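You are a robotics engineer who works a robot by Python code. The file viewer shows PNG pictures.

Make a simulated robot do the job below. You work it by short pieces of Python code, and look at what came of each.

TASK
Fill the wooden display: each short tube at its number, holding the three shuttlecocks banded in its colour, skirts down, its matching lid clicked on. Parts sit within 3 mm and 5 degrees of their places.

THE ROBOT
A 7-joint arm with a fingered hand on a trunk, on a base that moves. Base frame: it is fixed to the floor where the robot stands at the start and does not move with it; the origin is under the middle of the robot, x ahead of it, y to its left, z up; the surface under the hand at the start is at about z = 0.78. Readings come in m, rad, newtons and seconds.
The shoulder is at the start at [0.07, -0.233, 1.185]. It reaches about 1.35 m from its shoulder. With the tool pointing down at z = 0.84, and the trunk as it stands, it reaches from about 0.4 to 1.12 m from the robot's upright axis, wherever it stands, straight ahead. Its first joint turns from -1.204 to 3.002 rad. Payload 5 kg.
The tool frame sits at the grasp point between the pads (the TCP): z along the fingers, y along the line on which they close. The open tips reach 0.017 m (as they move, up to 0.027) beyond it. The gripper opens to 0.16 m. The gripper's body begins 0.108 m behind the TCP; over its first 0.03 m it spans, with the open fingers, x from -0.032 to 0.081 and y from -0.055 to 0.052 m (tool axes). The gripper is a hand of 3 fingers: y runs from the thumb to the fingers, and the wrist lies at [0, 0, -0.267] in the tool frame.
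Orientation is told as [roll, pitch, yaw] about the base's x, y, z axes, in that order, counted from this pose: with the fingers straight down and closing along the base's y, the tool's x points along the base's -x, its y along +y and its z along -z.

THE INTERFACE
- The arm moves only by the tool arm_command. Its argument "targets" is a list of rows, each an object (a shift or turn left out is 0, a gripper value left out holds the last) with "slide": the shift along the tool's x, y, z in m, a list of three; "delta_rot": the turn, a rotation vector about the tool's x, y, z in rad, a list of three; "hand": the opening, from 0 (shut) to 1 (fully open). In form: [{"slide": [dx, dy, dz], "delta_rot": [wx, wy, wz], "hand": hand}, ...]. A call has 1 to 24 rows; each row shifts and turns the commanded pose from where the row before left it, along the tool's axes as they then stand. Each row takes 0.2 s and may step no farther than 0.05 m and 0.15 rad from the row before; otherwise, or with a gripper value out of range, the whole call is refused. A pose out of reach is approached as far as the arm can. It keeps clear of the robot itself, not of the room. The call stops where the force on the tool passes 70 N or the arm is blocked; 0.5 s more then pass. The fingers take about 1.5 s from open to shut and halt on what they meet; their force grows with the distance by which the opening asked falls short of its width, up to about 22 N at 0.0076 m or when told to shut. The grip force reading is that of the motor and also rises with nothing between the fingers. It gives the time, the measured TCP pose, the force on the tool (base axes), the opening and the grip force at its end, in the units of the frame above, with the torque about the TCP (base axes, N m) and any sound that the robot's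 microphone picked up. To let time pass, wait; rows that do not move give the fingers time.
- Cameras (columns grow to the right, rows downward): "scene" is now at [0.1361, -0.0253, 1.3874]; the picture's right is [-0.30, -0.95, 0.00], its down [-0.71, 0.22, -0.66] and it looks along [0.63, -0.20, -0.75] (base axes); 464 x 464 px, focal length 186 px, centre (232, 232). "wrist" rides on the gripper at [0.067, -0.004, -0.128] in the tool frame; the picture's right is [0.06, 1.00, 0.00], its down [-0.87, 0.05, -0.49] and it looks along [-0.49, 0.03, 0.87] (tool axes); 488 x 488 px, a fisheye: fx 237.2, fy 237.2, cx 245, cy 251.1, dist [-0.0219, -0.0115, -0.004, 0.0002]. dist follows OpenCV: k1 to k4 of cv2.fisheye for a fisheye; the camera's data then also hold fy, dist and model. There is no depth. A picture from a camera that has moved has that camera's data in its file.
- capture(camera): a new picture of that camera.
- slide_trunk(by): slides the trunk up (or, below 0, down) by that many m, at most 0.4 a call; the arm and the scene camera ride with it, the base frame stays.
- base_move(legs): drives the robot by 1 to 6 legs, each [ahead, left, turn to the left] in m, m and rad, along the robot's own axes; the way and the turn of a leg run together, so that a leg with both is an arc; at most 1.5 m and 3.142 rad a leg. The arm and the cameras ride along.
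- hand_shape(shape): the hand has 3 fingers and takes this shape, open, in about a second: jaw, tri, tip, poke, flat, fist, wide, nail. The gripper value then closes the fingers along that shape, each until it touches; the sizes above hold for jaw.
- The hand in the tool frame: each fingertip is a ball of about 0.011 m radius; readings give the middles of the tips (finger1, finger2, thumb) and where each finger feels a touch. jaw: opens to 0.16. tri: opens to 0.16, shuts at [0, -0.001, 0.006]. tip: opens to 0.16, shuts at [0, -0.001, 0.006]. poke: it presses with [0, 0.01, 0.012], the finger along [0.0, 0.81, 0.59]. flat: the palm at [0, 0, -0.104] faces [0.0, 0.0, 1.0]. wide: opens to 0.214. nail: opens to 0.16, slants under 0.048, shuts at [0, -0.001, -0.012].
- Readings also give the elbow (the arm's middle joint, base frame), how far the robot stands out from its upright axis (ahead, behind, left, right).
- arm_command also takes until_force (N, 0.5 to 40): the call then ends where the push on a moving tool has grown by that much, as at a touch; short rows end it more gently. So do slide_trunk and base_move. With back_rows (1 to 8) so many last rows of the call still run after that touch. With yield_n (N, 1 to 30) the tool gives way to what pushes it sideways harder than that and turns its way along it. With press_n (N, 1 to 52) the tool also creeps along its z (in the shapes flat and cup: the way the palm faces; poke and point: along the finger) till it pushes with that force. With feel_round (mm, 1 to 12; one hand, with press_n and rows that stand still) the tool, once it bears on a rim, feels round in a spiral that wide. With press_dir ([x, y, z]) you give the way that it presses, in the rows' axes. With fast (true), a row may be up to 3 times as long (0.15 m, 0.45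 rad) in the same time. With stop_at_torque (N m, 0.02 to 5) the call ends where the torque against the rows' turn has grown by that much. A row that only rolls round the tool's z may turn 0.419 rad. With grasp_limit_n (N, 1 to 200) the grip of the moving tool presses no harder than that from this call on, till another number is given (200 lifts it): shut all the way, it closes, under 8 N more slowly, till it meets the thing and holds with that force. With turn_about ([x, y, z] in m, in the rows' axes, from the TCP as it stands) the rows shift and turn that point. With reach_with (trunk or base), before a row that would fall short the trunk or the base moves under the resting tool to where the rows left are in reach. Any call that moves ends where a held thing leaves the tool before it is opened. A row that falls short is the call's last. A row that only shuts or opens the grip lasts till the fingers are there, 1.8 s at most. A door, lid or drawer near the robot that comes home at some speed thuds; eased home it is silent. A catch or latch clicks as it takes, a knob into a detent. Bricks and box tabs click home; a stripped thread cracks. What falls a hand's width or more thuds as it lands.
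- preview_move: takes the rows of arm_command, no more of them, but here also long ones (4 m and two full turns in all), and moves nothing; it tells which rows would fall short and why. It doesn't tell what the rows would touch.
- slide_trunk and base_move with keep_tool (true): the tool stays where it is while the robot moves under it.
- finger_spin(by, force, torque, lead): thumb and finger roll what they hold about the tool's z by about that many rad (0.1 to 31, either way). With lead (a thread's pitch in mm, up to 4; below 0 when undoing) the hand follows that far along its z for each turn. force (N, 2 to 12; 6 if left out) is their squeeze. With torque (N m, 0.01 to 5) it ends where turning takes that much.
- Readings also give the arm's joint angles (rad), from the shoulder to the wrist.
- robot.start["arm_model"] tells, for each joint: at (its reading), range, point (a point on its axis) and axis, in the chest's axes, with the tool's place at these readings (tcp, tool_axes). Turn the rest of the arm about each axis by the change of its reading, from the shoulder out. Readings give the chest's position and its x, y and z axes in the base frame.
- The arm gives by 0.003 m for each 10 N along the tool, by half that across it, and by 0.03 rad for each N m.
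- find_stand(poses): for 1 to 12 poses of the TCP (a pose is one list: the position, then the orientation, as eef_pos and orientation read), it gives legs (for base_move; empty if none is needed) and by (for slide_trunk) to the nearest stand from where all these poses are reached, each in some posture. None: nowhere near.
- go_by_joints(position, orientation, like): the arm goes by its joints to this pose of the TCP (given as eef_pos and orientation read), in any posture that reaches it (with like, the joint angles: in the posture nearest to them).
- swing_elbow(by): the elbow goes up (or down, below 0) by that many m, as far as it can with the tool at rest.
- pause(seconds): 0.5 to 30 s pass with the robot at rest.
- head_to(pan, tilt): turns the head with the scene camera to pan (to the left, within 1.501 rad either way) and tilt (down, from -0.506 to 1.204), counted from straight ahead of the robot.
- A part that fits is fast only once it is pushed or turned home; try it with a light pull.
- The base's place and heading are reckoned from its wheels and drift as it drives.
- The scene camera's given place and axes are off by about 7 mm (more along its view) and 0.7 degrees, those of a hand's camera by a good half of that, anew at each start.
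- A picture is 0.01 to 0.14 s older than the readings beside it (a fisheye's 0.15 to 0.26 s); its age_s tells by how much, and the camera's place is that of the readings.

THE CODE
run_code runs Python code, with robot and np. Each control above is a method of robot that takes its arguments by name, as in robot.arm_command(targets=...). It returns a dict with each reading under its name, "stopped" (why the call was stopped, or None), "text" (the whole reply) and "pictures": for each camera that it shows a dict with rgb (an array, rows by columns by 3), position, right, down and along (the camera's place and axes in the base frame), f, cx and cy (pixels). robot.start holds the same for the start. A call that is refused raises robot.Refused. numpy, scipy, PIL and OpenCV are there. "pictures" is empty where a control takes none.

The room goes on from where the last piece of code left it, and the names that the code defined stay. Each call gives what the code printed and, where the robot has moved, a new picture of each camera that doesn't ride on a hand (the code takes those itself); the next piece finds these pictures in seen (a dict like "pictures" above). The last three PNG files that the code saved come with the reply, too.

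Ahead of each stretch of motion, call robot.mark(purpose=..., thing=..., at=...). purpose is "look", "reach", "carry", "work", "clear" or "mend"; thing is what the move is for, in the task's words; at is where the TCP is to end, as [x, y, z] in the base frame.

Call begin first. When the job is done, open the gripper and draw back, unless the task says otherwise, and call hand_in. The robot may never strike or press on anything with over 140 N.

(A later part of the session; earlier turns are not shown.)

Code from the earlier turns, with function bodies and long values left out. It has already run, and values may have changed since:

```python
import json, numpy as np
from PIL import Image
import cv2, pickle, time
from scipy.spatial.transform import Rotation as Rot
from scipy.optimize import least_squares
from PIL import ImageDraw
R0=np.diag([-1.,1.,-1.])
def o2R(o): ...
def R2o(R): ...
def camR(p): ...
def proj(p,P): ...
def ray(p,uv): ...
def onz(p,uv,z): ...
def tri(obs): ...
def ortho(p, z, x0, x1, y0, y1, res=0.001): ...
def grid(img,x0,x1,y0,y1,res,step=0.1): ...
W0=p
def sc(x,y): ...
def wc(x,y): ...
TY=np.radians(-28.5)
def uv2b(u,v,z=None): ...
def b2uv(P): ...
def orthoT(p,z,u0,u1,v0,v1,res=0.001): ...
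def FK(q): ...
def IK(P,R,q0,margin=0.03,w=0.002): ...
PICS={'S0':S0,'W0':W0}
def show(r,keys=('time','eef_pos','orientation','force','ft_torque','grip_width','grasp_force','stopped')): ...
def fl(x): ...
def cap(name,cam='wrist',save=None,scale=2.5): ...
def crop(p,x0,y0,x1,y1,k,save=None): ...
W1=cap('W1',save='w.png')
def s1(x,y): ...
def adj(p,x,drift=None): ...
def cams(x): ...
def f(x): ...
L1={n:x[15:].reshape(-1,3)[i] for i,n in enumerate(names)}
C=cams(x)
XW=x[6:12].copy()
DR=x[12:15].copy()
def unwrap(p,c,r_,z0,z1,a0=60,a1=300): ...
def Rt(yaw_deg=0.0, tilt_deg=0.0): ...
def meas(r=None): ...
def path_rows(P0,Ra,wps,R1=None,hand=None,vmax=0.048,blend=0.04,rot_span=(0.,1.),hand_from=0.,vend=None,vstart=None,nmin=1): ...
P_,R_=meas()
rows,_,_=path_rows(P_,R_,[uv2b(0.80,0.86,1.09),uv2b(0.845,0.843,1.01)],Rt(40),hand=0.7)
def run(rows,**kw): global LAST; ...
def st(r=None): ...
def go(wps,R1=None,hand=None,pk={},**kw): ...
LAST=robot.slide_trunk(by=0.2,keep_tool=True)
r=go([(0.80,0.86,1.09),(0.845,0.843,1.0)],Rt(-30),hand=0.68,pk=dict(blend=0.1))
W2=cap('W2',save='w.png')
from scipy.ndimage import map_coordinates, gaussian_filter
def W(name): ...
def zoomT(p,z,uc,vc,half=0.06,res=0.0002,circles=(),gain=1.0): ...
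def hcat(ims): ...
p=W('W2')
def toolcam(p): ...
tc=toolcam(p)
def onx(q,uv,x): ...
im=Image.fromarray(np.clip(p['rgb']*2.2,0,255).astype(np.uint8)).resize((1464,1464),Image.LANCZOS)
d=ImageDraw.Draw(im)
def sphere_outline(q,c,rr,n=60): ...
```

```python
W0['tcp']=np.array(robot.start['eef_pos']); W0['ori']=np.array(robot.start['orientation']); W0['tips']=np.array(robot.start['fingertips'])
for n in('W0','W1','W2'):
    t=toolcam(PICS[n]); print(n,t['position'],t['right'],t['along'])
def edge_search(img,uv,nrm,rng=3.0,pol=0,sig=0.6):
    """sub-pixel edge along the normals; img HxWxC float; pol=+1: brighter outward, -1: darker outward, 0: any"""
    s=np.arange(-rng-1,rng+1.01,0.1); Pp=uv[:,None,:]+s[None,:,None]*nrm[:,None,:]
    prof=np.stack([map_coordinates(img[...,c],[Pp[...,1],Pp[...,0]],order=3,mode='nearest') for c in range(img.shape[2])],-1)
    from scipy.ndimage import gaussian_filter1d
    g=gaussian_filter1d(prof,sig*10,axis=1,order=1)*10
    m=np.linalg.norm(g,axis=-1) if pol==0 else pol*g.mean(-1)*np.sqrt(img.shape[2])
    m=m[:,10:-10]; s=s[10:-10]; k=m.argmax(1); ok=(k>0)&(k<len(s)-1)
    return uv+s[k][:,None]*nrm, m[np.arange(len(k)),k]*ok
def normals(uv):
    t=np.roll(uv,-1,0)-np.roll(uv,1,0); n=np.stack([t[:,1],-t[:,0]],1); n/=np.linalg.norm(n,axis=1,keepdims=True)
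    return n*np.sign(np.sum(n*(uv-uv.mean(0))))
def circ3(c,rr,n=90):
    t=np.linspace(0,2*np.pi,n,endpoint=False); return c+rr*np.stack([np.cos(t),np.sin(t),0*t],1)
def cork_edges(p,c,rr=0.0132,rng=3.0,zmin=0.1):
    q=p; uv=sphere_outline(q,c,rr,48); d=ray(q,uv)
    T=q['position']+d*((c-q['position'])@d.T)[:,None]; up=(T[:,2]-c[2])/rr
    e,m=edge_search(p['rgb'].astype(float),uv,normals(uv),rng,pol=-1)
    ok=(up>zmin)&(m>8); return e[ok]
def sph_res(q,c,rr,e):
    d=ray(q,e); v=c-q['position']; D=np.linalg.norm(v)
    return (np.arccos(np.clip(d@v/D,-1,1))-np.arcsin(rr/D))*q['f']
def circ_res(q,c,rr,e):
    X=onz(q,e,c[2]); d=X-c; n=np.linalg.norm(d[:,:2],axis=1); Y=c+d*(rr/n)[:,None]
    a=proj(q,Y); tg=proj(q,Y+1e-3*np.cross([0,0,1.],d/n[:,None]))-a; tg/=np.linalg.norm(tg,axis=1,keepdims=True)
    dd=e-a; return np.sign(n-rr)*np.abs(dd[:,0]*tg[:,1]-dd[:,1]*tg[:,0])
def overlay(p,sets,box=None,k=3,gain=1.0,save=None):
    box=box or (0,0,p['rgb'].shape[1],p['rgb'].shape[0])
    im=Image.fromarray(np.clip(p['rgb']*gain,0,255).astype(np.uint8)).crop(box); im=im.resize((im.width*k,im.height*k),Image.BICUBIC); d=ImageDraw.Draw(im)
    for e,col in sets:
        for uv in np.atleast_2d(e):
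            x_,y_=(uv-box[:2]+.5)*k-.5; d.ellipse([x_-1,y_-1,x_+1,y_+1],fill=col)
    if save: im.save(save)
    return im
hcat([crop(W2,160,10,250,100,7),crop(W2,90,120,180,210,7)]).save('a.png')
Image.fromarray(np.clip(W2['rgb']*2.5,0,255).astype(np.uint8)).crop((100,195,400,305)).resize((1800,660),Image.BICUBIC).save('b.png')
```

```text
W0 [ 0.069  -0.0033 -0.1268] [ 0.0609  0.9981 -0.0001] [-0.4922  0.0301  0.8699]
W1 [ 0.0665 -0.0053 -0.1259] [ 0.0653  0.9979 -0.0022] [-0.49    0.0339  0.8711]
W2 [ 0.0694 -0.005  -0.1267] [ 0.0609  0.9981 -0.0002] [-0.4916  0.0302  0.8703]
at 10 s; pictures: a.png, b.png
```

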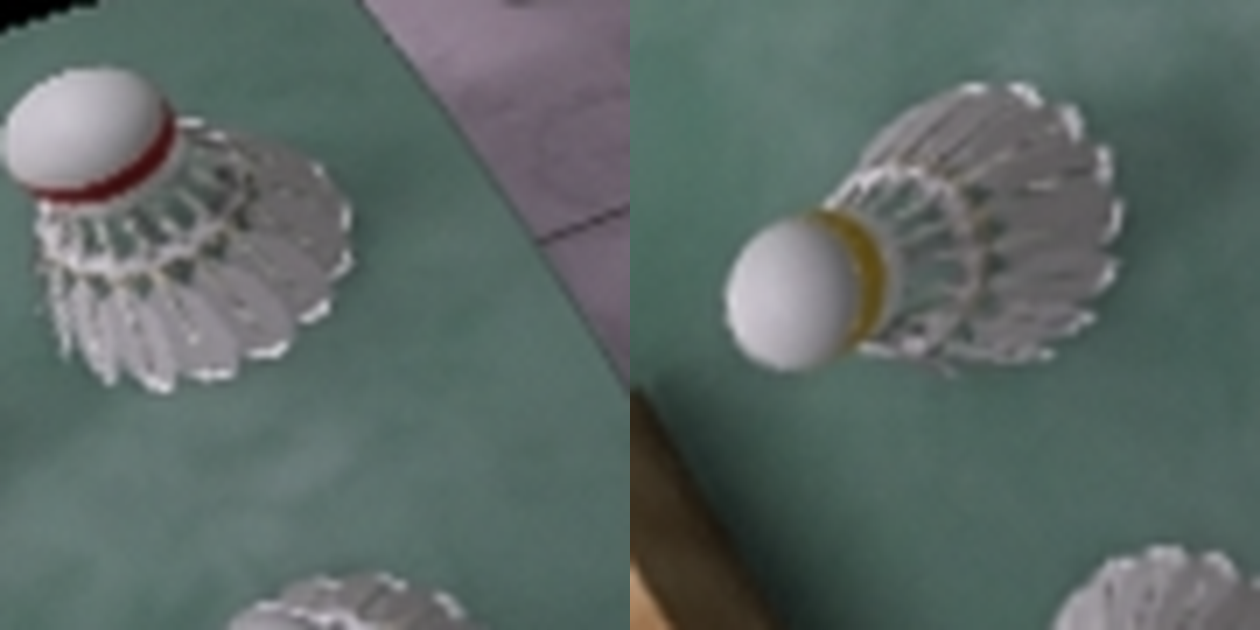

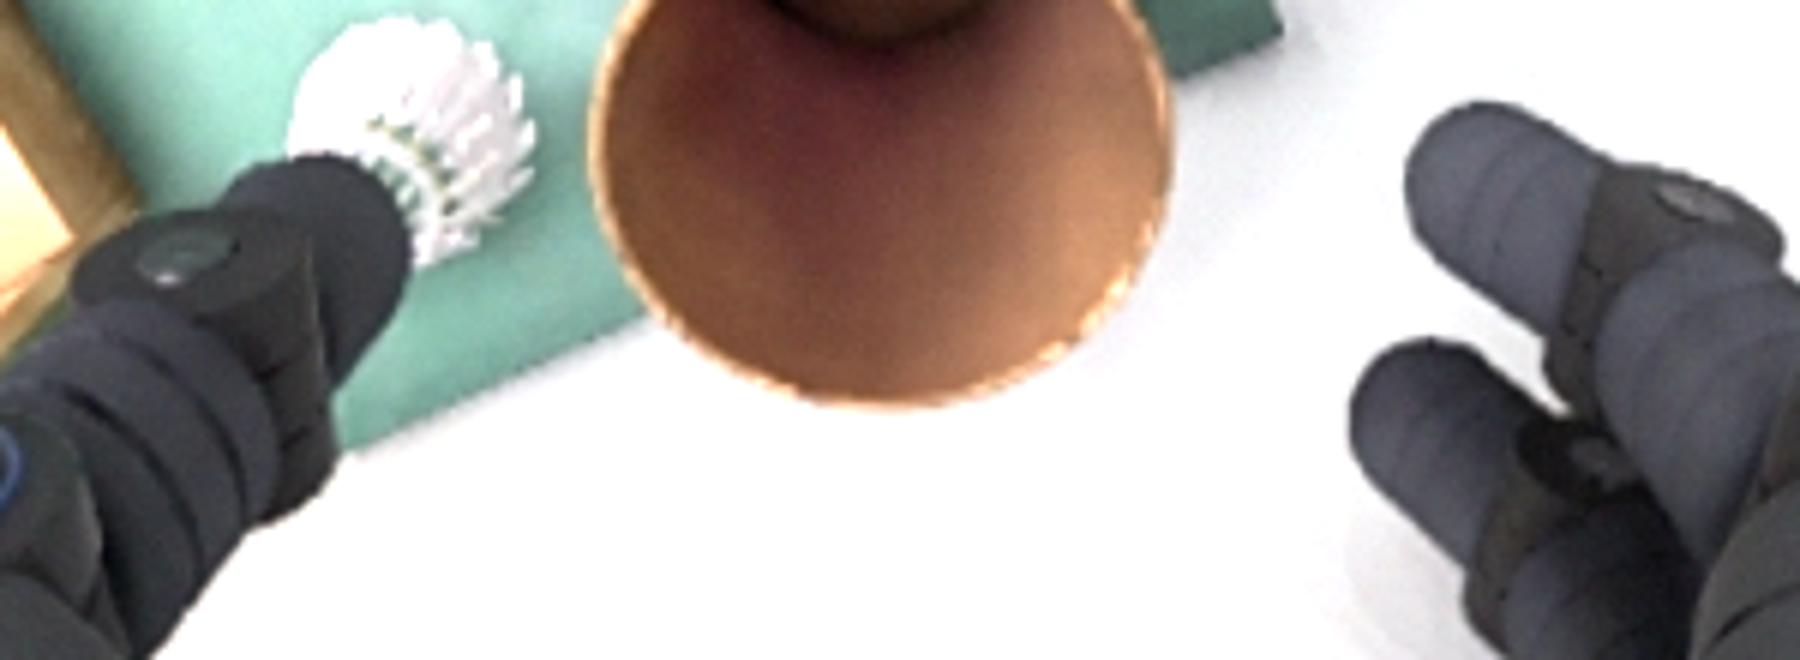

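```python
MS=[]
def add_mount(p):
    t=toolcam(p); MS.append((t['position'],camR(t)))
for n in('W0','W1','W2'): add_mount(PICS[n])
def mount():
    return np.mean([m[0] for m in MS],0),Rot.from_matrix([m[1] for m in MS]).mean().as_matrix()
MT,MR=mount()
def toolpose(p):
    R=camR(p)@MR.T; return p['position']-R@MT,R
def tip_edges(p,q,c,rr,which):
    uv=sphere_outline(q,c,rr,60); n=normals(uv)
    e,m=edge_search(np.sqrt(p['rgb'].astype(float))*10,uv,n,3.5,pol=1)
    a=np.degrees(np.arctan2(-n[:,1],n[:,0]))%360
    ok=((a<115)|(a>345)) if which==2 else ((a>75)&(a<205))
    return e[ok&(m>5)]
CK={'W0':['P1','Y1','R1','R2','Y2','G1','R3'],'W1':['P1','Y1','R1','R2','P2','P3','R3'],'W2':['R2','P2','P3','Y2']}
cn=sorted(set(sum(CK.values(),[])))
par=np.r_[XW,DR,0.8595,0.0133,0.0095,0.0115,np.concatenate([L1[n][:2] for n in cn])]
def unpack(x):
    Cm={'W0':adj(W0,x[:6],x[6:9]),'W1':adj(W1,x[:6]),'W2':adj(W2,x[:6])}
    K={n:np.r_[x[13+2*i:15+2*i],x[9]] for i,n in enumerate(cn)}
    return Cm,K
def tipw(n,i):
    P,R=toolpose(PICS[n]); return P+R@PICS[n]['tips'][i]
for it in range(3):
    Cm,K=unpack(par)
    EC=[(w,n,cork_edges(Cm[w],K[n],par[10],3.0 if it<2 else 1.5,0.25)) for w in CK for n in CK[w]]
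    ET=[(w,i,tip_edges(PICS[w],Cm[w],tipw(w,i),par[11+(i==2)],i)) for w in('W1','W2') for i in range(3)]
    def f(x):
        Cm,K=unpack(x)
        a=[sph_res(Cm[w],K[n],x[10],e)/0.25/np.sqrt(max(len(e),4)/4) for w,n,e in EC]
        b=[sph_res(Cm[w],tipw(w,i),x[11+(i==2)],e)/0.6/np.sqrt(max(len(e),4)/4) for w,i,e in ET]
        return np.r_[np.concatenate(a+b),x[:3]/0.003,x[3:6]/0.006,x[6:9]/0.015]
    sol=least_squares(f,par,loss='soft_l1',f_scale=0.7); par=sol.x
    print(par[:13],sol.cost)
Cm,K=unpack(par)
print([(w,n,round(float(np.sqrt(np.mean(sph_res(Cm[w],K[n],par[10],e)**2))),2)) for w,n,e in EC])
print([(w,i,round(float(np.sqrt(np.mean(sph_res(Cm[w],tipw(w,i),par[11+(i==2)],e)**2))),2)) for w,i,e in ET])
cov=np.linalg.inv(sol.jac.T@sol.jac); print(np.sqrt(np.diag(cov))[:13])
for n in cn: print(n,b2uv(K[n]))
overlay(W2,[(e,(255,0,0)) for w,n,e in EC+ET if w=='W2']+[(sphere_outline(Cm['W2'],tipw('W2',i),par[11+(i==2)]),(0,255,255)) for i in range(3)],(60,0,420,320),4,1.7,'a.png')
```

```text
[-0.0032 -0.0005 -0.0019 -0.008  -0.0023  0.0034  0.0056  0.0055 -0.0043  0.8656  0.0136  0.0102  0.0115] 15.323691522111394
[-0.0033 -0.0005 -0.0024 -0.008  -0.0022  0.0028  0.0058  0.0055 -0.0043  0.8663  0.0135  0.0101  0.0115] 17.24307164324552
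[-0.0033 -0.0005 -0.0024 -0.0081 -0.0022  0.0028  0.0059  0.0053 -0.0041  0.8663  0.0135  0.0101  0.0115] 17.024298720231677
[('W0', 'P1', 0.09), ('W0', 'Y1', 0.13), ('W0', 'R1', 0.11), ('W0', 'R2', 0.12), ('W0', 'Y2', 0.12), ('W0', 'G1', 0.2), ('W0', 'R3', 0.19), ('W1', 'P1', 0.12), ('W1', 'Y1', 0.1), ('W1', 'R1', 0.07), ('W1', 'R2', 0.1), ('W1', 'P2', 0.09), ('W1', 'P3', 0.18), ('W1', 'R3', 0.08), ('W2', 'R2', 0.16), ('W2', 'P2', 0.11), ('W2', 'P3', 0.04), ('W2', 'Y2', 0.12)]
[('W1', 0, 0.46), ('W1', 1, 0.58), ('W1', 2, 0.42), ('W2', 0, 0.3), ('W2', 1, 0.28), ('W2', 2, 0.83)]
[0.0004 0.0004 0.0008 0.0015 0.0012 0.002  0.0009 0.0017 0.002  0.0014 0.0003 0.0004 0.0004]
G1 [0.841  0.6983 0.8663]
P1 [0.4213 0.6793 0.8663]
P2 [0.6231 0.7646 0.8663]
P3 [0.7335 0.8368 0.8663]
R1 [0.523  0.6778 0.8663]
R2 [0.6142 0.8591 0.8663]
R3 [0.6265 0.5579 0.8663]
Y1 [0.4736 0.7821 0.8663]
Y2 [0.7275 0.7154 0.8663]
at 10 s; pictures: a.png
```

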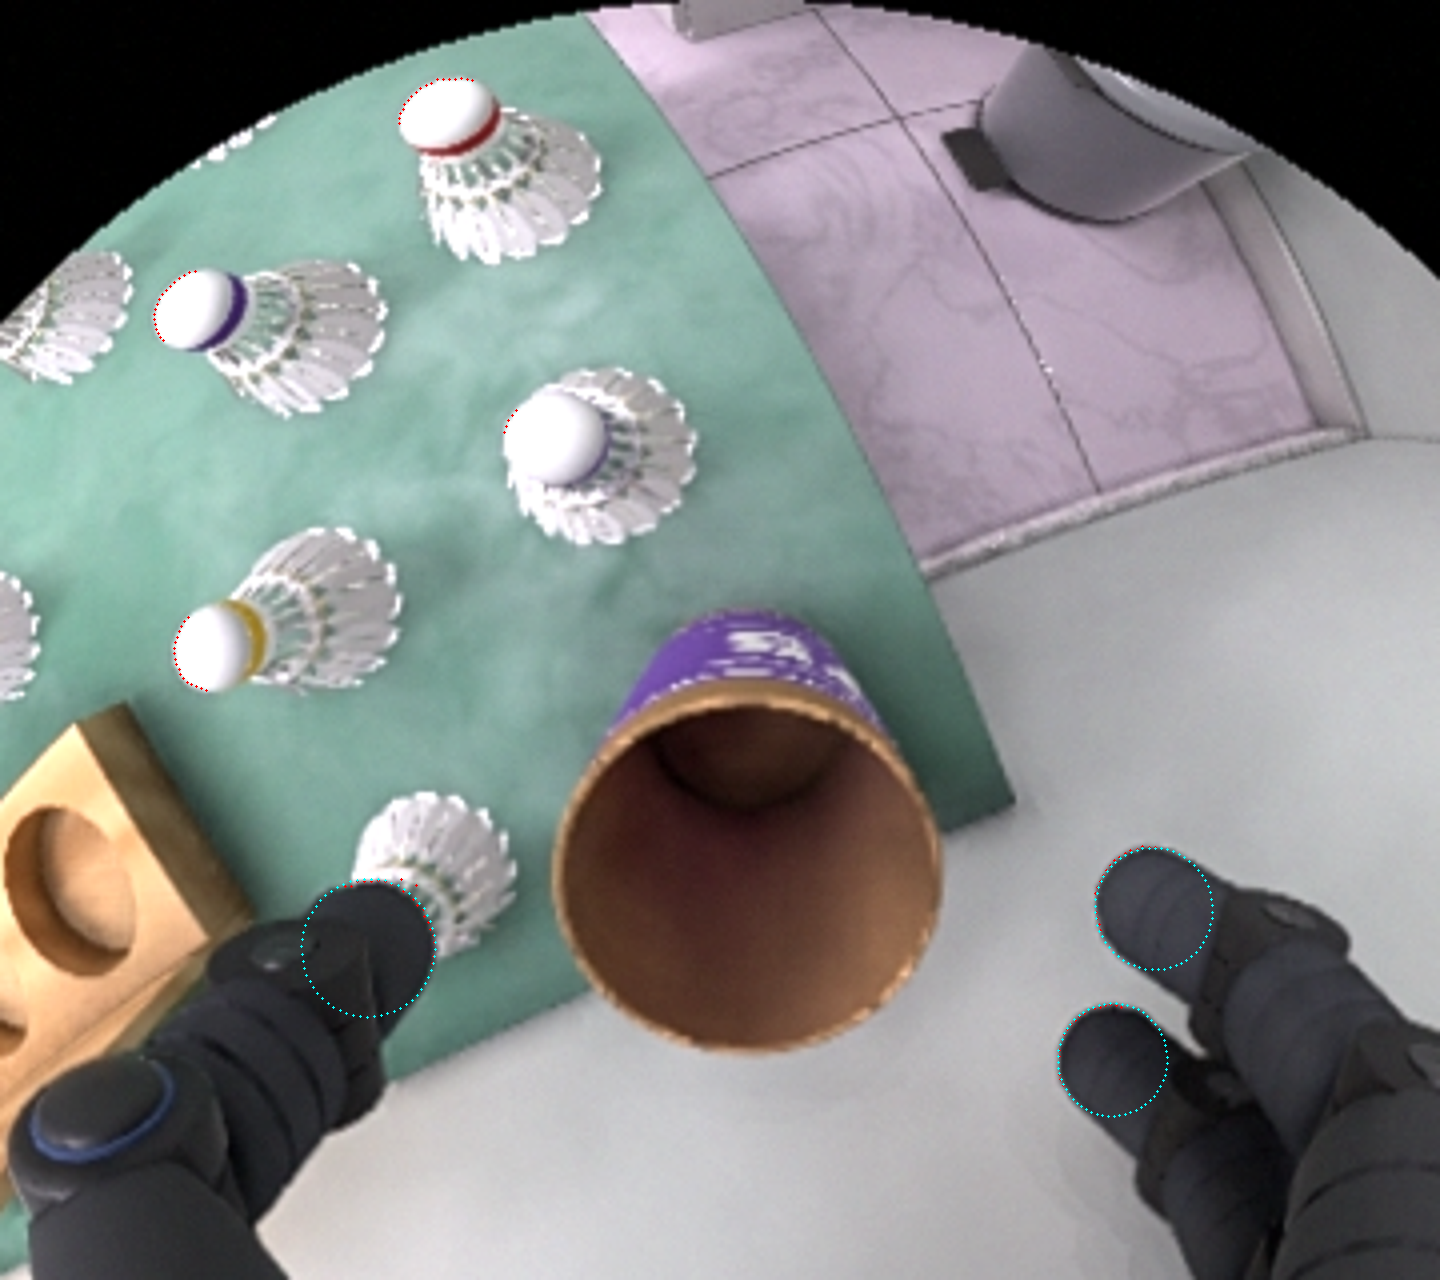

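```python
XW=par[:6].copy(); DR=par[6:9].copy(); CORK={n:K[n].copy() for n in K}
def rim_edges(q,c,ro,ri,rng=2.5):
    img=q['rgb'].astype(float); out=[]
    toc=q['position'][:2]-c[:2]; toc/=np.linalg.norm(toc)
    t=np.linspace(0,2*np.pi,90,endpoint=False); cs=np.cos(t)*toc[0]+np.sin(t)*toc[1]
    uv=proj(q,circ3(c,ro)); e,m=edge_search(img,uv,normals(uv),rng,pol=0); eo=e[(cs<0.2)&(m>6)]
    uv=proj(q,circ3(c,ri)); e,m=edge_search(img,uv,normals(uv),rng,pol=1); ei=e[(cs>0.2)&(m>6)]
    return eo,ei
xx=np.r_[uv2b(0.849,0.839,0.951),0.0395,0.0375]
for it in range(4):
    E=[(W(n),)+rim_edges(W(n),xx[:3],xx[3],xx[4],3.5 if it<2 else 1.5) for n in('W1','W2')]
    s_=least_squares(lambda x:np.concatenate([np.r_[circ_res(q,x[:3],x[3],eo),circ_res(q,x[:3],x[4],ei)] for q,eo,ei in E]),xx,loss='soft_l1',f_scale=0.3); xx=s_.x
    print(b2uv(xx[:3]),xx[3:],np.sqrt(np.mean(s_.fun**2)))
TP=xx[:3].copy()
hcat([zoomT(W(n),xx[2],*b2uv(xx[:3])[:2],circles=[(*b2uv(xx[:3])[:2],xx[3]),(*b2uv(xx[:3])[:2],xx[4])],gain=1.5) for n in('W1','W2')]).save('a.png')
print('corner tri',b2uv(tri([(W('W1'),wc(565,708)),(W('W2'),wc(784,501))])[0]))
print('base FL',[b2uv(x_) if i==0 else x_ for i,x_ in enumerate(tri([(W('W1'),wc(245,517)),(W('W2'),wc(197,453)),(adj(W0,XW,DR),wc(461,711))]))])
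print('floor/skirt',b2uv(onz(W('W2'),wc(728,350),0)))
box=(0.68,0.84,0.17,0.64)
Image.fromarray(np.vstack([np.array(grid(np.clip(orthoT(W(n),0.821,*box,0.0003)*1.3,0,255).astype(np.uint8),*box,0.0003,0.05)) for n in('W1','W2')])).save('b.png')
print(b2uv(toolpose(W2)[0]))
```

```text
[0.8459 0.8394 0.9523] [0.0391 0.0373] 0.6664939110542516
[0.8448 0.8391 0.9541] [0.0381 0.0376] 0.7387215308553831
[0.8446 0.8389 0.9546] [0.0376 0.0376] 0.4414834826085237
[0.8446 0.8389 0.9546] [0.0376 0.0376] 0.36377599884185263
corner tri [0.9236 0.9198 0.7789]
base FL [array([0.701 , 0.6124, 0.82  ]), [0.3555095896987956, 0.9580263125539923, 0.4116329985625446]]
floor/skirt [0.9142 1.0407 0.    ]
[0.8424 0.8431 1.002 ]
at 10 s; pictures: a.png, b.png
```

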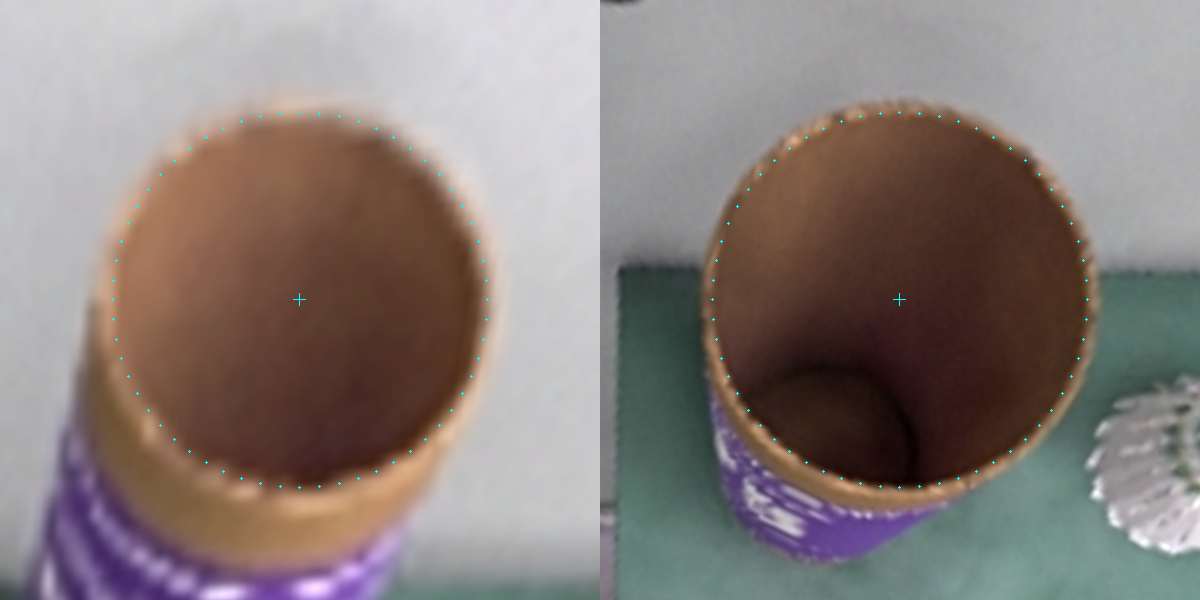

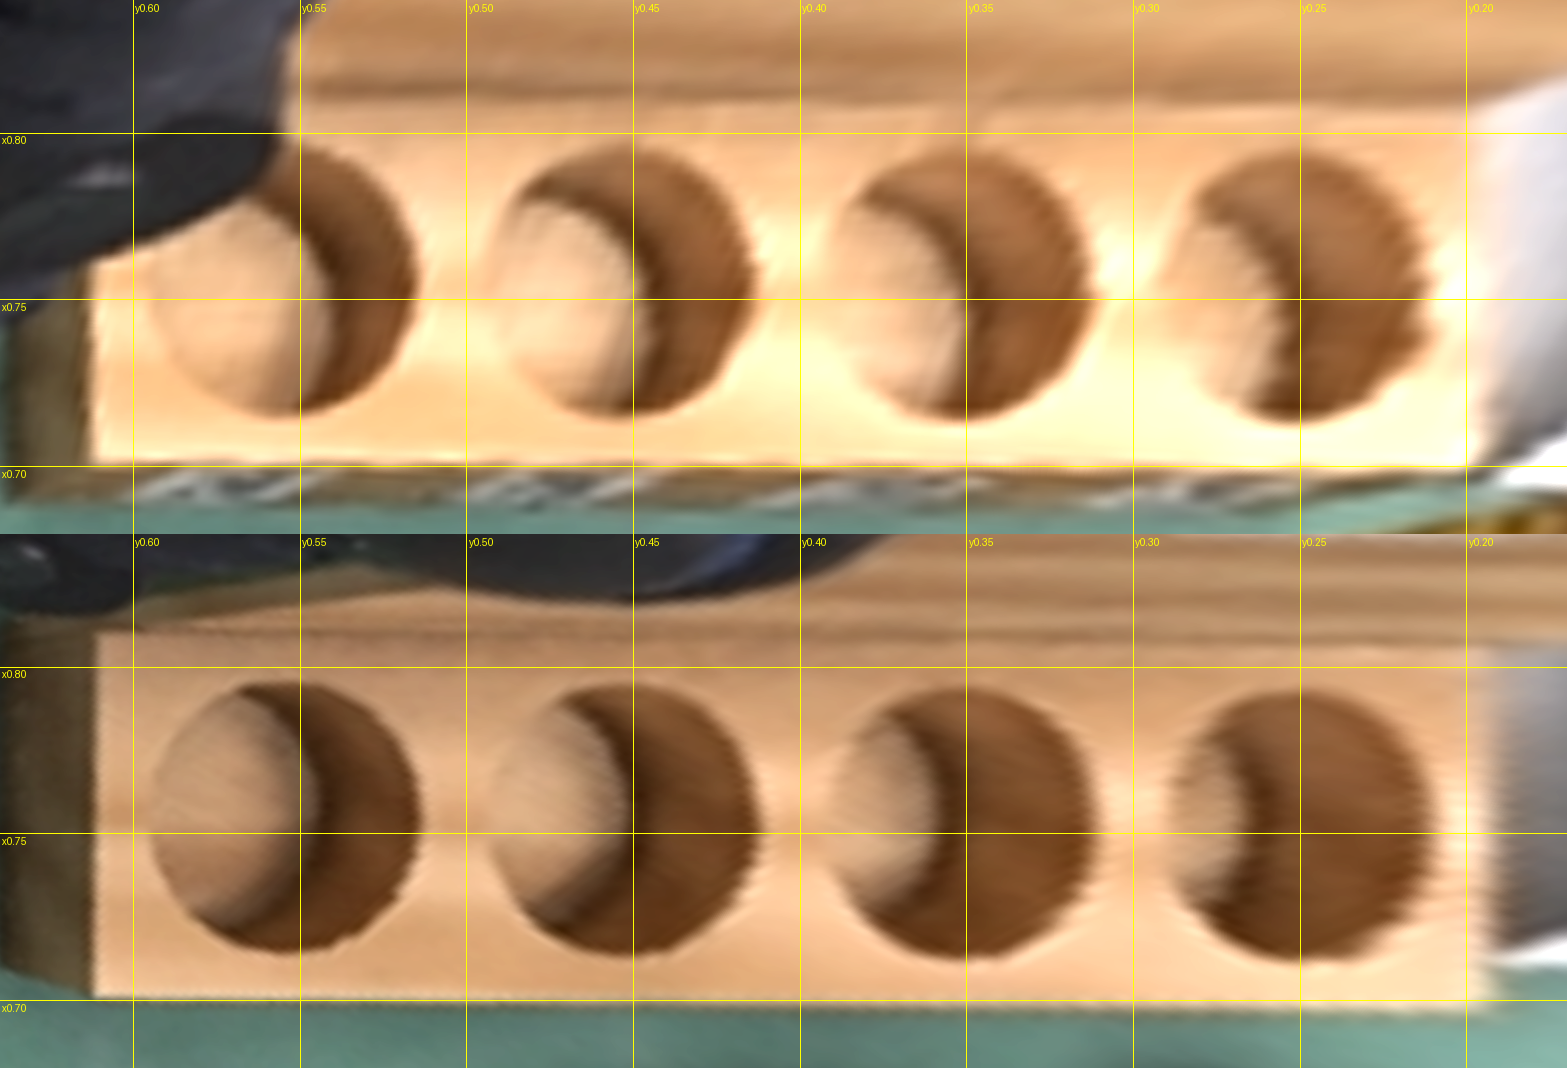

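```python
def meas(r=None):
    p=robot.capture(camera='wrist')['pictures']['wrist']; return toolpose(p)
def goP(wps,R1=None,hand=None,pk={},tail=[],head=[],**kw):
    P,R=meas()
    rows,Pe,Re=path_rows(P,R,wps,R1,hand,**pk)
    r=run(head+rows+tail,**kw); st(r)
    Pm,Rm=meas(); print('    rows',len(rows),'err mm',np.round(b2uv(Pm-Pe)*1000,1),'deg',np.round(np.degrees(Rot.from_matrix(Rm@Re.T).as_rotvec()),2))
    return r
def go(wps,*a,**kw): return goP([uv2b(*w) for w in wps],*a,**kw)
Rg=Rt(-30); G=TP-Rg@np.array([0,0.001,0]); G[2]=0.939
robot.mark(purpose='reach',thing='purple tube 75',at=fl(G))
r=goP([G+[0,0,0.035],G],Rg,hand=0.62,pk=dict(vmax=0.025,blend=0.015,rot_span=(0,0.5)),tail=[{'hand':0.0}],grasp_limit_n=10)
print(r['text'])
W3=cap('W3',save='w.png')
```

```text
t=13.3 uvz [0.8469 0.8378 0.9387] rpy [ -0.06  -0.11 -30.08] F [0.6, -0.1, 0.3] w 0.0713 gf 10.3 stopped None
    touch: [[0.0125, 0.0371, 0.0055], [-0.0126, 0.0363, 0.0065], [-0.0003, -0.0393, 0.0051]] | joints allow a turn about the tool's z of: [1.222, -5.236]
    rows 5 err mm [ 2.8 -0.3 -0.3] deg [-0.13 -0.01 -0.08]
time: 13.3
eef_pos: [1.1433, 0.3334, 0.9383]
orientation: [-0.001, -0.003, -1.022]
force: [0.6, -0.1, 0.3]
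ft_torque: [0.0, 0.01, -0.05]
grip_width: 0.0713
grasp_force: 10.3
shape: jaw
fingertips: [[0.0152, 0.0448, 0.0063], [-0.0156, 0.0447, 0.0057], [0.0001, -0.0487, 0.0047]]
touch: [[0.0125, 0.0371, 0.0055], [-0.0126, 0.0363, 0.0065], [-0.0003, -0.0393, 0.0051]]
joint angles: [1.721, -0.145, -2.065, 1.136, -1.154, 0.339, 1.84]
elbow: [0.7828, 0.1439, 1.4461]
joints allow a turn about the tool's z of: [1.222, -5.236]
trunk travel left (down, up): [-0.775, 0.165]
robot x, y, heading: [0.297, 0.5413, -0.501]
stands out: [0.91, 0.28, 0.312, 0.312]
chest position: [0.303, 0.5375, 1.3835]
chest axes: [[0.8775, -0.4796, -0.0055], [0.4796, 0.8775, 0.0006], [0.0046, -0.0032, 1.0]]
head pan, tilt: [-0.304, 0.841]
at 13 s; pictures: scene, w.png
```

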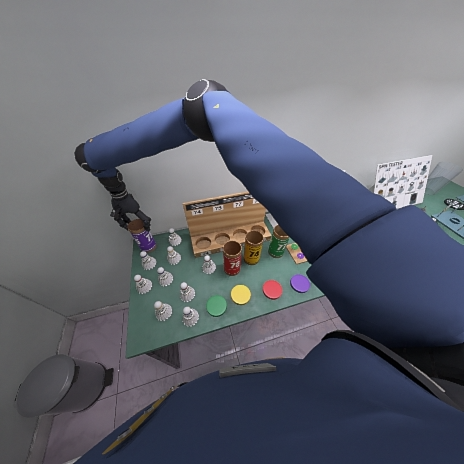

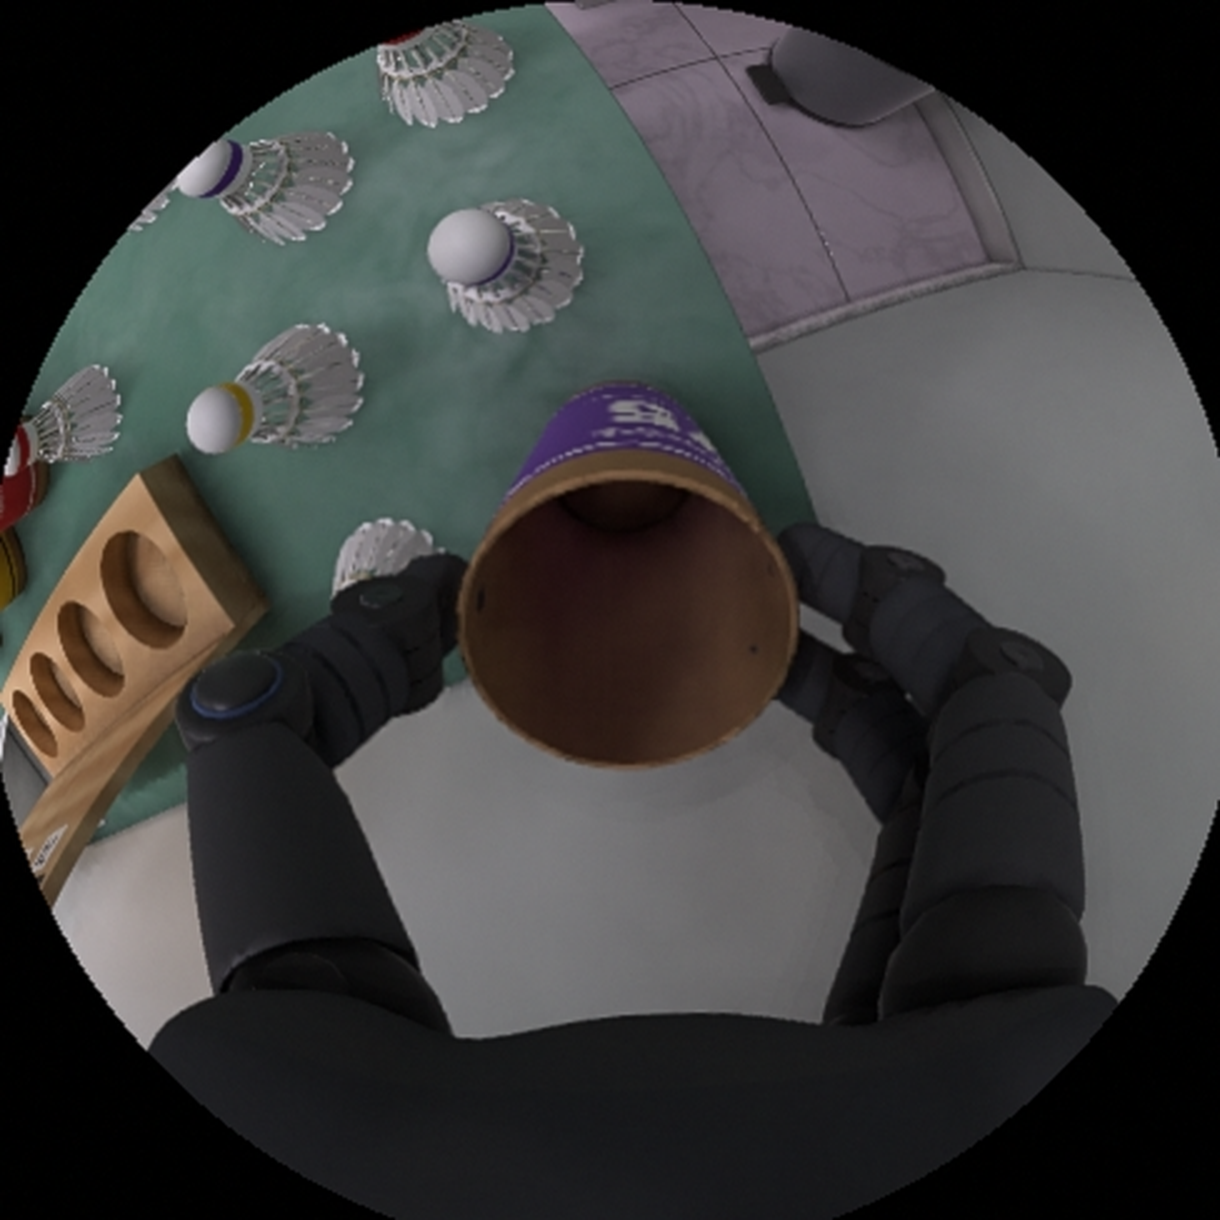

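```python
def recess_c(x,i): # x: u0,v0,ang,spacing,z,r ; i=0..3 for 74,75,77,78
    d=(1.5-i)*x[3]; return uv2b(x[0]-np.sin(x[2])*d,x[1]+np.cos(x[2])*d,x[4])
def recess_edges(q,c,rr,rng=2.0,cmax=-0.05,mask=None):
    toc=q['position'][:2]-c[:2]; toc/=np.linalg.norm(toc)
    t=np.linspace(0,2*np.pi,60,endpoint=False); cs=np.cos(t)*toc[0]+np.sin(t)*toc[1]
    uv=proj(q,circ3(c,rr,60)); e,m=edge_search(q['rgb'].astype(float),uv,normals(uv),rng,pol=1)
    ok=(cs<cmax)&(m>8)&(np.linalg.norm(e-[245,251],axis=1)<238)
    col=q['rgb'][np.clip(e[:,1].round().astype(int),0,487),np.clip(e[:,0].round().astype(int),0,487)].astype(float)
    ok&=(col[:,0]>col[:,2]*1.3)&(col[:,0]>50)
    return e[ok]
CK['W3']=['P3','Y2']
RC={'W1':[1,2,3],'W2':[0,1,2,3],'W3':[0,1,2]}
TIPS=['W1','W2']
DISP=np.array([0.7537,0.402,0.0,0.1015,0.821,0.041])
def calibrate(iters=3,verbose=True):
    global XW,DR,DISP,CORK,CZ,CR,TR
    cn=sorted(set(sum(CK.values(),[])))
    par=np.r_[XW,DR,CZ,CR,TR,DISP,np.concatenate([CORK[n][:2] for n in cn])]
    ws=set(CK)|set(RC)|set(TIPS)
    def unp(x):
        return {w:adj(PICS[w],x[:6],x[6:9] if w=='W0' else None) for w in ws},{n:np.r_[x[19+2*i:21+2*i],x[9]] for i,n in enumerate(cn)}
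    for it in range(iters):
        Cm,K=unp(par); rg=2.5 if it<iters-1 else 1.5
        EC=[(w,n,cork_edges(Cm[w],K[n],par[10],rg,0.25)) for w in CK for n in CK[w]]
        ET=[(w,i,tip_edges(PICS[w],Cm[w],tipw(w,i),par[11+(i==2)],i)) for w in TIPS for i in range(3)]
        ER=[(w,i,recess_edges(Cm[w],recess_c(par[13:19],i),par[18],rg)) for w in RC for i in RC[w]]
        EC=[a for a in EC if len(a[2])]; ER=[a for a in ER if len(a[2])]; ET=[a for a in ET if len(a[2])]
        def f(x):
            Cm,K=unp(x)
            a=[sph_res(Cm[w],K[n],x[10],e)/0.25/np.sqrt(max(len(e),4)/4) for w,n,e in EC]
            b=[sph_res(Cm[w],tipw(w,i),x[11+(i==2)],e)/0.6/np.sqrt(max(len(e),4)/4) for w,i,e in ET]
            c=[circ_res(Cm[w],recess_c(x[13:19],i),x[18],e)/0.25/np.sqrt(max(len(e),4)/4) for w,i,e in ER]
            return np.r_[np.concatenate(a+b+c),x[:3]/0.003,x[3:6]/0.006,x[6:9]/0.015]
        sol=least_squares(f,par,loss='soft_l1',f_scale=0.7); par=sol.x
    Cm,K=unp(par); XW,DR,CZ,CR,TR,DISP=par[:6].copy(),par[6:9].copy(),par[9],par[10],par[11:13].copy(),par[13:19].copy(); CORK.update(K)
    rms=lambda a:round(float(np.sqrt(np.mean(a**2))),2)
    print('XW',XW,'cork z,r',CZ,CR,'tips',TR,'\nDISP',DISP)
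    if verbose:
        print([(w,n,rms(sph_res(Cm[w],K[n],CR,e))) for w,n,e in EC if w!='W0'])
        print([(w,i,len(e),rms(circ_res(Cm[w],recess_c(DISP,i),DISP[5],e))) for w,i,e in ER])
    return EC,ET,ER
CZ,CR,TR=par[9],par[10],par[11:13].copy()
EC,ET,ER=calibrate()
for i in range(4): print(b2uv(recess_c(DISP,i)))
def inner_edges(q,c,ri,rng=2.5,n=90):
    uv=proj(q,circ3(c,ri,n)); e,m=edge_search(q['rgb'].astype(float),uv,normals(uv),rng,pol=1); return e[m>4]
for n in('W1','W2','W3'):
    xx=np.r_[TP,0.0376]
    for it in range(3):
        e=inner_edges(W(n),xx[:3],xx[3],4 if it==0 else 1.5)
        s_=least_squares(lambda x:circ_res(W(n),np.r_[x[:2],0.954],x[2],e),xx[[0,1,3]],loss='soft_l1',f_scale=0.3); xx=np.r_[s_.x[:2],0.954,s_.x[2]]
    print(n,b2uv(xx[:3]),xx[3],len(e),np.sqrt(np.mean(s_.fun**2)))
q=W('W3'); c=xx[:3]
overlay(W3,[(proj(q,circ3(c,0.0375)),(0,255,255)),(proj(q,circ3(c,0.0395)),(255,255,0)),(proj(q,circ3(np.r_[c[:2],0.781],0.0395)),(255,0,0)),(proj(q,circ3(np.r_[c[:2],0.784],0.0375)),(0,255,0))],(160,130,340,320),7,1.8,'a.png')
```

```text
XW [-0.003  -0.0008 -0.0024 -0.0101 -0.0021  0.0063] cork z,r 0.8647268508953673 0.01365139630686624 tips [0.0098 0.0118] 
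DISP [ 0.7537  0.4038 -0.0127  0.1011  0.8202  0.0408]
[('W1', 'P1', 0.14), ('W1', 'Y1', 0.1), ('W1', 'R1', 0.08), ('W1', 'R2', 0.17), ('W1', 'P2', 0.16), ('W1', 'P3', 0.3), ('W1', 'R3', 0.1), ('W2', 'R2', 0.19), ('W2', 'P2', 0.15), ('W2', 'P3', 0.64), ('W2', 'Y2', 0.51), ('W3', 'P3', 0.24), ('W3', 'Y2', 0.35)]
[('W1', 1, 29, 0.18), ('W1', 2, 29, 0.13), ('W1', 3, 29, 0.2), ('W2', 0, 29, 0.32), ('W2', 1, 29, 0.25), ('W2', 2, 29, 0.25), ('W2', 3, 29, 0.22), ('W3', 0, 29, 0.26), ('W3', 1, 29, 0.25), ('W3', 2, 29, 0.17)]
[0.7557 0.5554 0.8202]
[0.7544 0.4543 0.8202]
[0.7531 0.3532 0.8202]
[0.7518 0.2521 0.8202]
W1 [0.8452 0.8387 0.954 ] 0.037354633339782305 90 0.24028744559045961
W2 [0.8451 0.839  0.954 ] 0.03776533281875147 81 0.3909812165693197
W3 [0.8454 0.8382 0.954 ] 0.03720162276434192 81 0.5533678011629648
at 13 s; pictures: a.png
```

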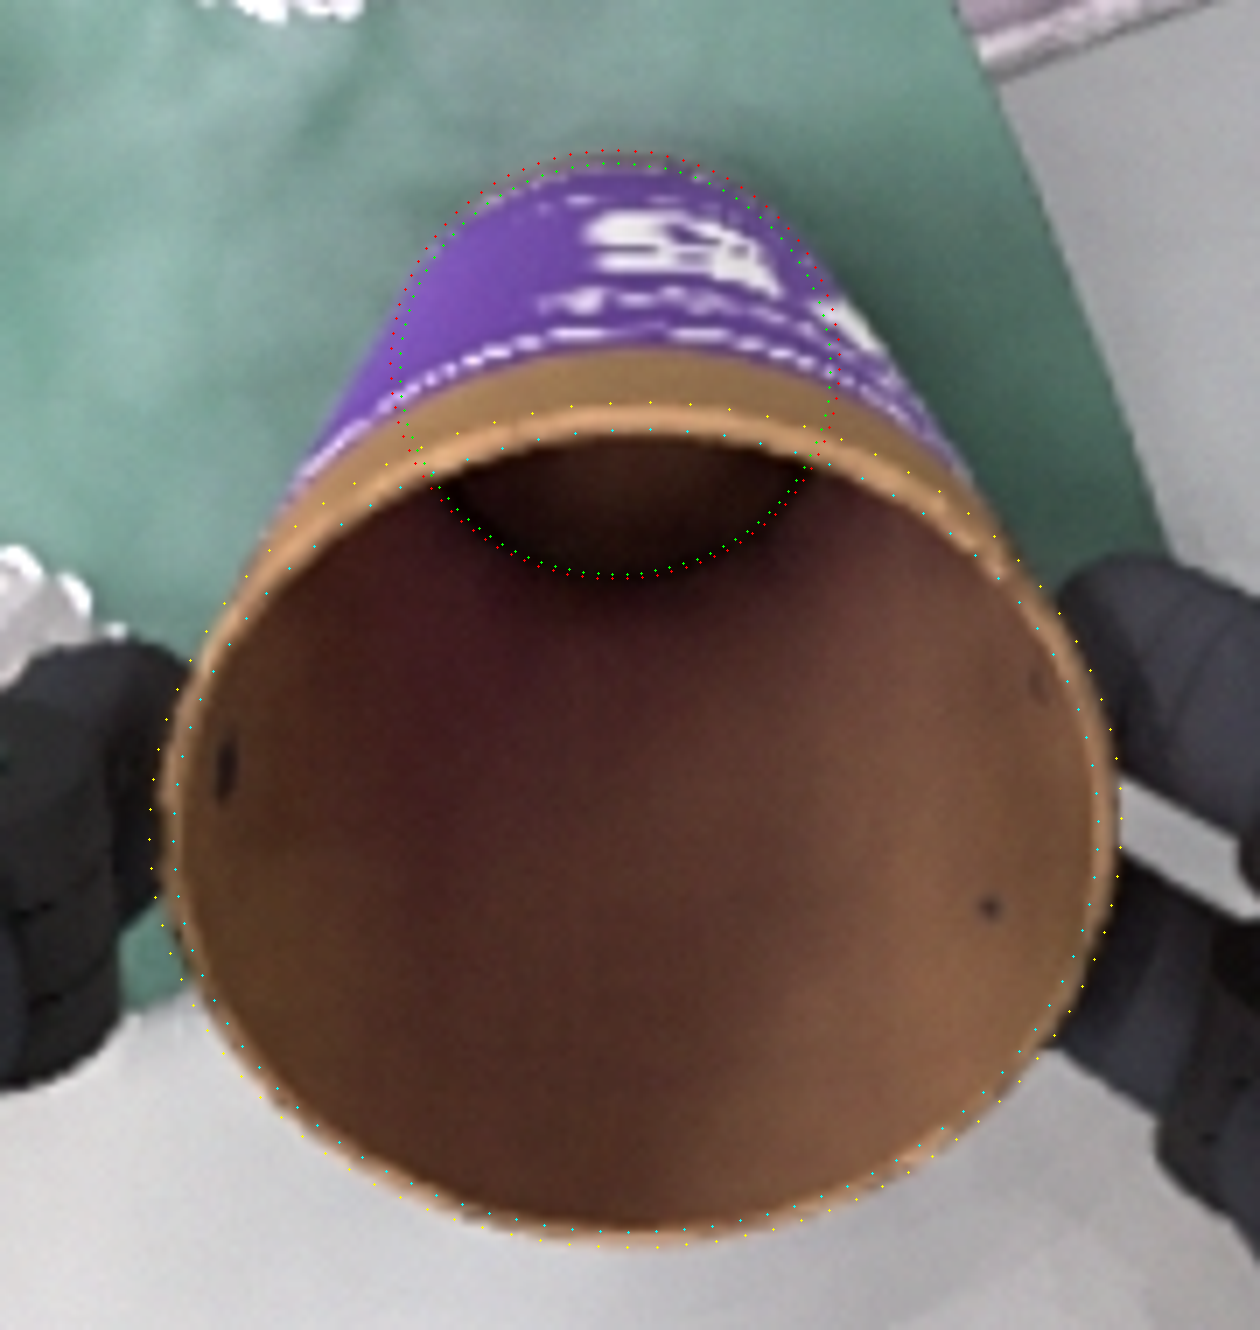

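```python
CMD=list(meas())
def goP(wps,R1=None,hand=None,pk={},tail=[],head=[],gain=0.4,**kw):
    P,R=CMD
    rows,Pe,Re=path_rows(P,R,wps,R1,hand,**pk)
    r=run(head+rows+tail,**kw); st(r)
    Pm,Rm=meas(); print('    rows',len(rows),'at',b2uv(Pm),'err mm',np.round(b2uv(Pm-Pe)*1000,1),'deg',np.round(np.degrees(Rot.from_matrix(Rm@Re.T).as_rotvec()),2))
    if r['stopped']: CMD[:]=[Pm,Rm]
    else: CMD[:]=[Pe+gain*(Pm-Pe),Rot.from_rotvec(gain*Rot.from_matrix(Rm@Re.T).as_rotvec()).as_matrix()@Re]
    return r
def Rz(d): return Rot.from_euler('z',np.radians(d)).as_matrix()
Pg,Rg=toolpose(W3); top_t=Rg.T@(c-Pg); bot_t=Rg.T@(np.r_[c[:2],0.781]-Pg); print(top_t,bot_t)
Rp=Rz(53)@Rg; tgt=recess_c(DISP,1); Hh=np.r_[tgt[:2],0.833]-Rp@bot_t
robot.mark(purpose='carry',thing='purple tube 75',at=fl(Hh-[0,0,0.038]))
hu=b2uv(Hh)
r=go([(*b2uv(Pg)[:2],1.07),(0.748,0.70,1.07),(hu[0],hu[1],1.055),tuple(hu)],Rp,pk=dict(blend=[0.04,0.08,0.05],rot_span=(0.2,0.62)))
W4=cap('W4',save='w.png')
```

```text
[ 0.0014 -0.0004 -0.0153] [ 0.0018 -0.0002  0.1577]
t=17.5 uvz [0.7543 0.4542 0.9884] rpy [-0.17 -0.33 22.88] F [1.1, -0.7, 0.2] w 0.0709 gf 10.4 stopped None
    touch: [[0.0131, 0.0374, 0.0058], [-0.0118, 0.0376, 0.0063], [-0.0008, -0.0396, 0.005]] | joints allow a turn about the tool's z of: [2.094, -3.84]
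    rows 18 at [0.7543 0.4542 0.9884] err mm [-1.3 -1.  -2.3] deg [-0.13 -0.21 -0.03]
at 18 s; pictures: scene, w.png
```

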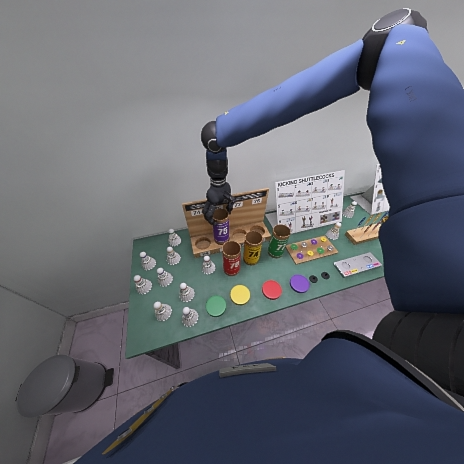

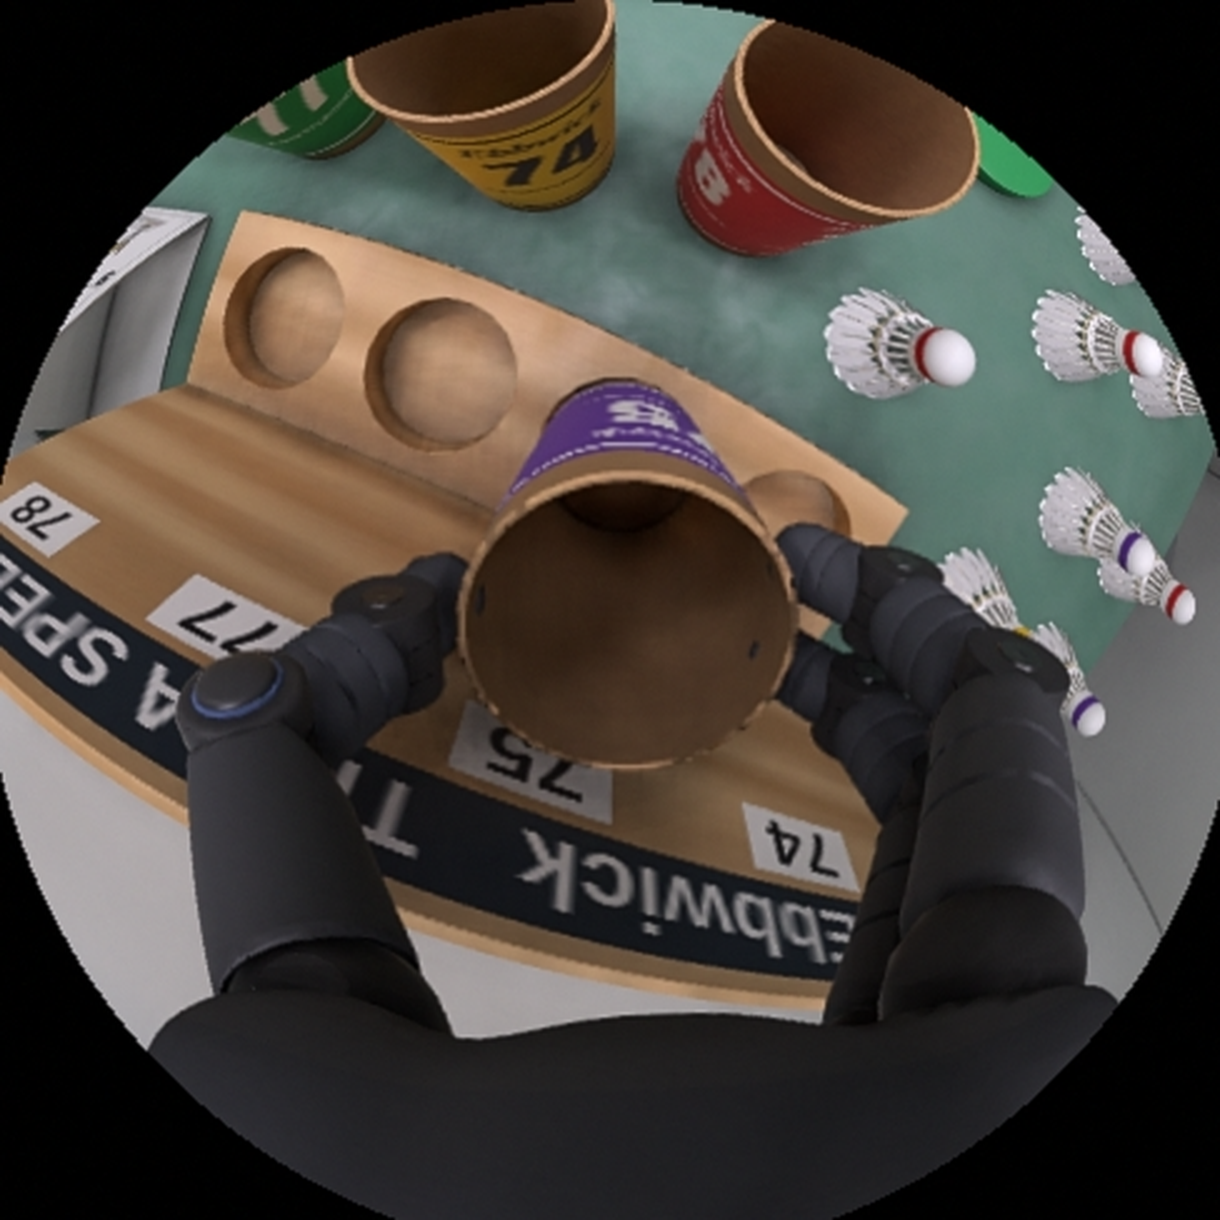

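```python
S4=cap('S4','scene')
crop(S4,290,160,400,300,10,'b.png')
CK['W4']=['R3','R1','R2','P3']; RC['W4']=[2,3]
EC,ET,ER=calibrate()
for i in range(4): print(b2uv(recess_c(DISP,i)))
q=W('W4'); P4,R4=toolpose(W4)
print('tube bottom',b2uv(P4+R4@bot_t),'top',b2uv(P4+R4@top_t))
overlay(W4,[(proj(q,circ3(P4+R4@top_t,0.0372)),(0,255,255)),(proj(q,circ3(P4+R4@bot_t,0.039)),(255,0,0))]+[(proj(q,circ3(recess_c(DISP,i),DISP[5])),(0,255,0)) for i in range(4)],(130,100,370,260),6,1.3,'a.png')
```

```text
XW [-0.0027 -0.0007 -0.0026 -0.0104 -0.003   0.0029] cork z,r 0.8663569655594139 0.013419272984015799 tips [0.0097 0.0116] 
DISP [ 0.7551  0.4021 -0.0074  0.1017  0.8208  0.041 ]
[('W1', 'P1', 0.11), ('W1', 'Y1', 0.11), ('W1', 'R1', 0.1), ('W1', 'R2', 0.12), ('W1', 'P2', 0.15), ('W1', 'P3', 0.24), ('W1', 'R3', 0.08), ('W2', 'R2', 0.19), ('W2', 'P2', 0.16), ('W2', 'P3', 0.72), ('W2', 'Y2', 0.59), ('W3', 'P3', 0.36), ('W3', 'Y2', 0.37), ('W4', 'R3', 0.06), ('W4', 'R1', 0.52), ('W4', 'R2', 0.2), ('W4', 'P3', 0.14)]
[('W1', 1, 29, 0.23), ('W1', 2, 29, 0.17), ('W1', 3, 29, 0.25), ('W2', 0, 29, 0.32), ('W2', 1, 29, 0.3), ('W2', 2, 29, 0.34), ('W2', 3, 29, 0.33), ('W3', 0, 29, 0.27), ('W3', 1, 29, 0.2), ('W3', 2, 29, 0.15), ('W4', 2, 29, 0.25), ('W4', 3, 29, 0.09)]
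[0.7563 0.5547 0.8208]
[0.7555 0.4529 0.8208]
[0.7548 0.3512 0.8208]
[0.754  0.2495 0.8208]
tube bottom [0.7537 0.4532 0.8306] top [0.753  0.4533 1.0036]
at 18 s; pictures: b.png, a.png
```

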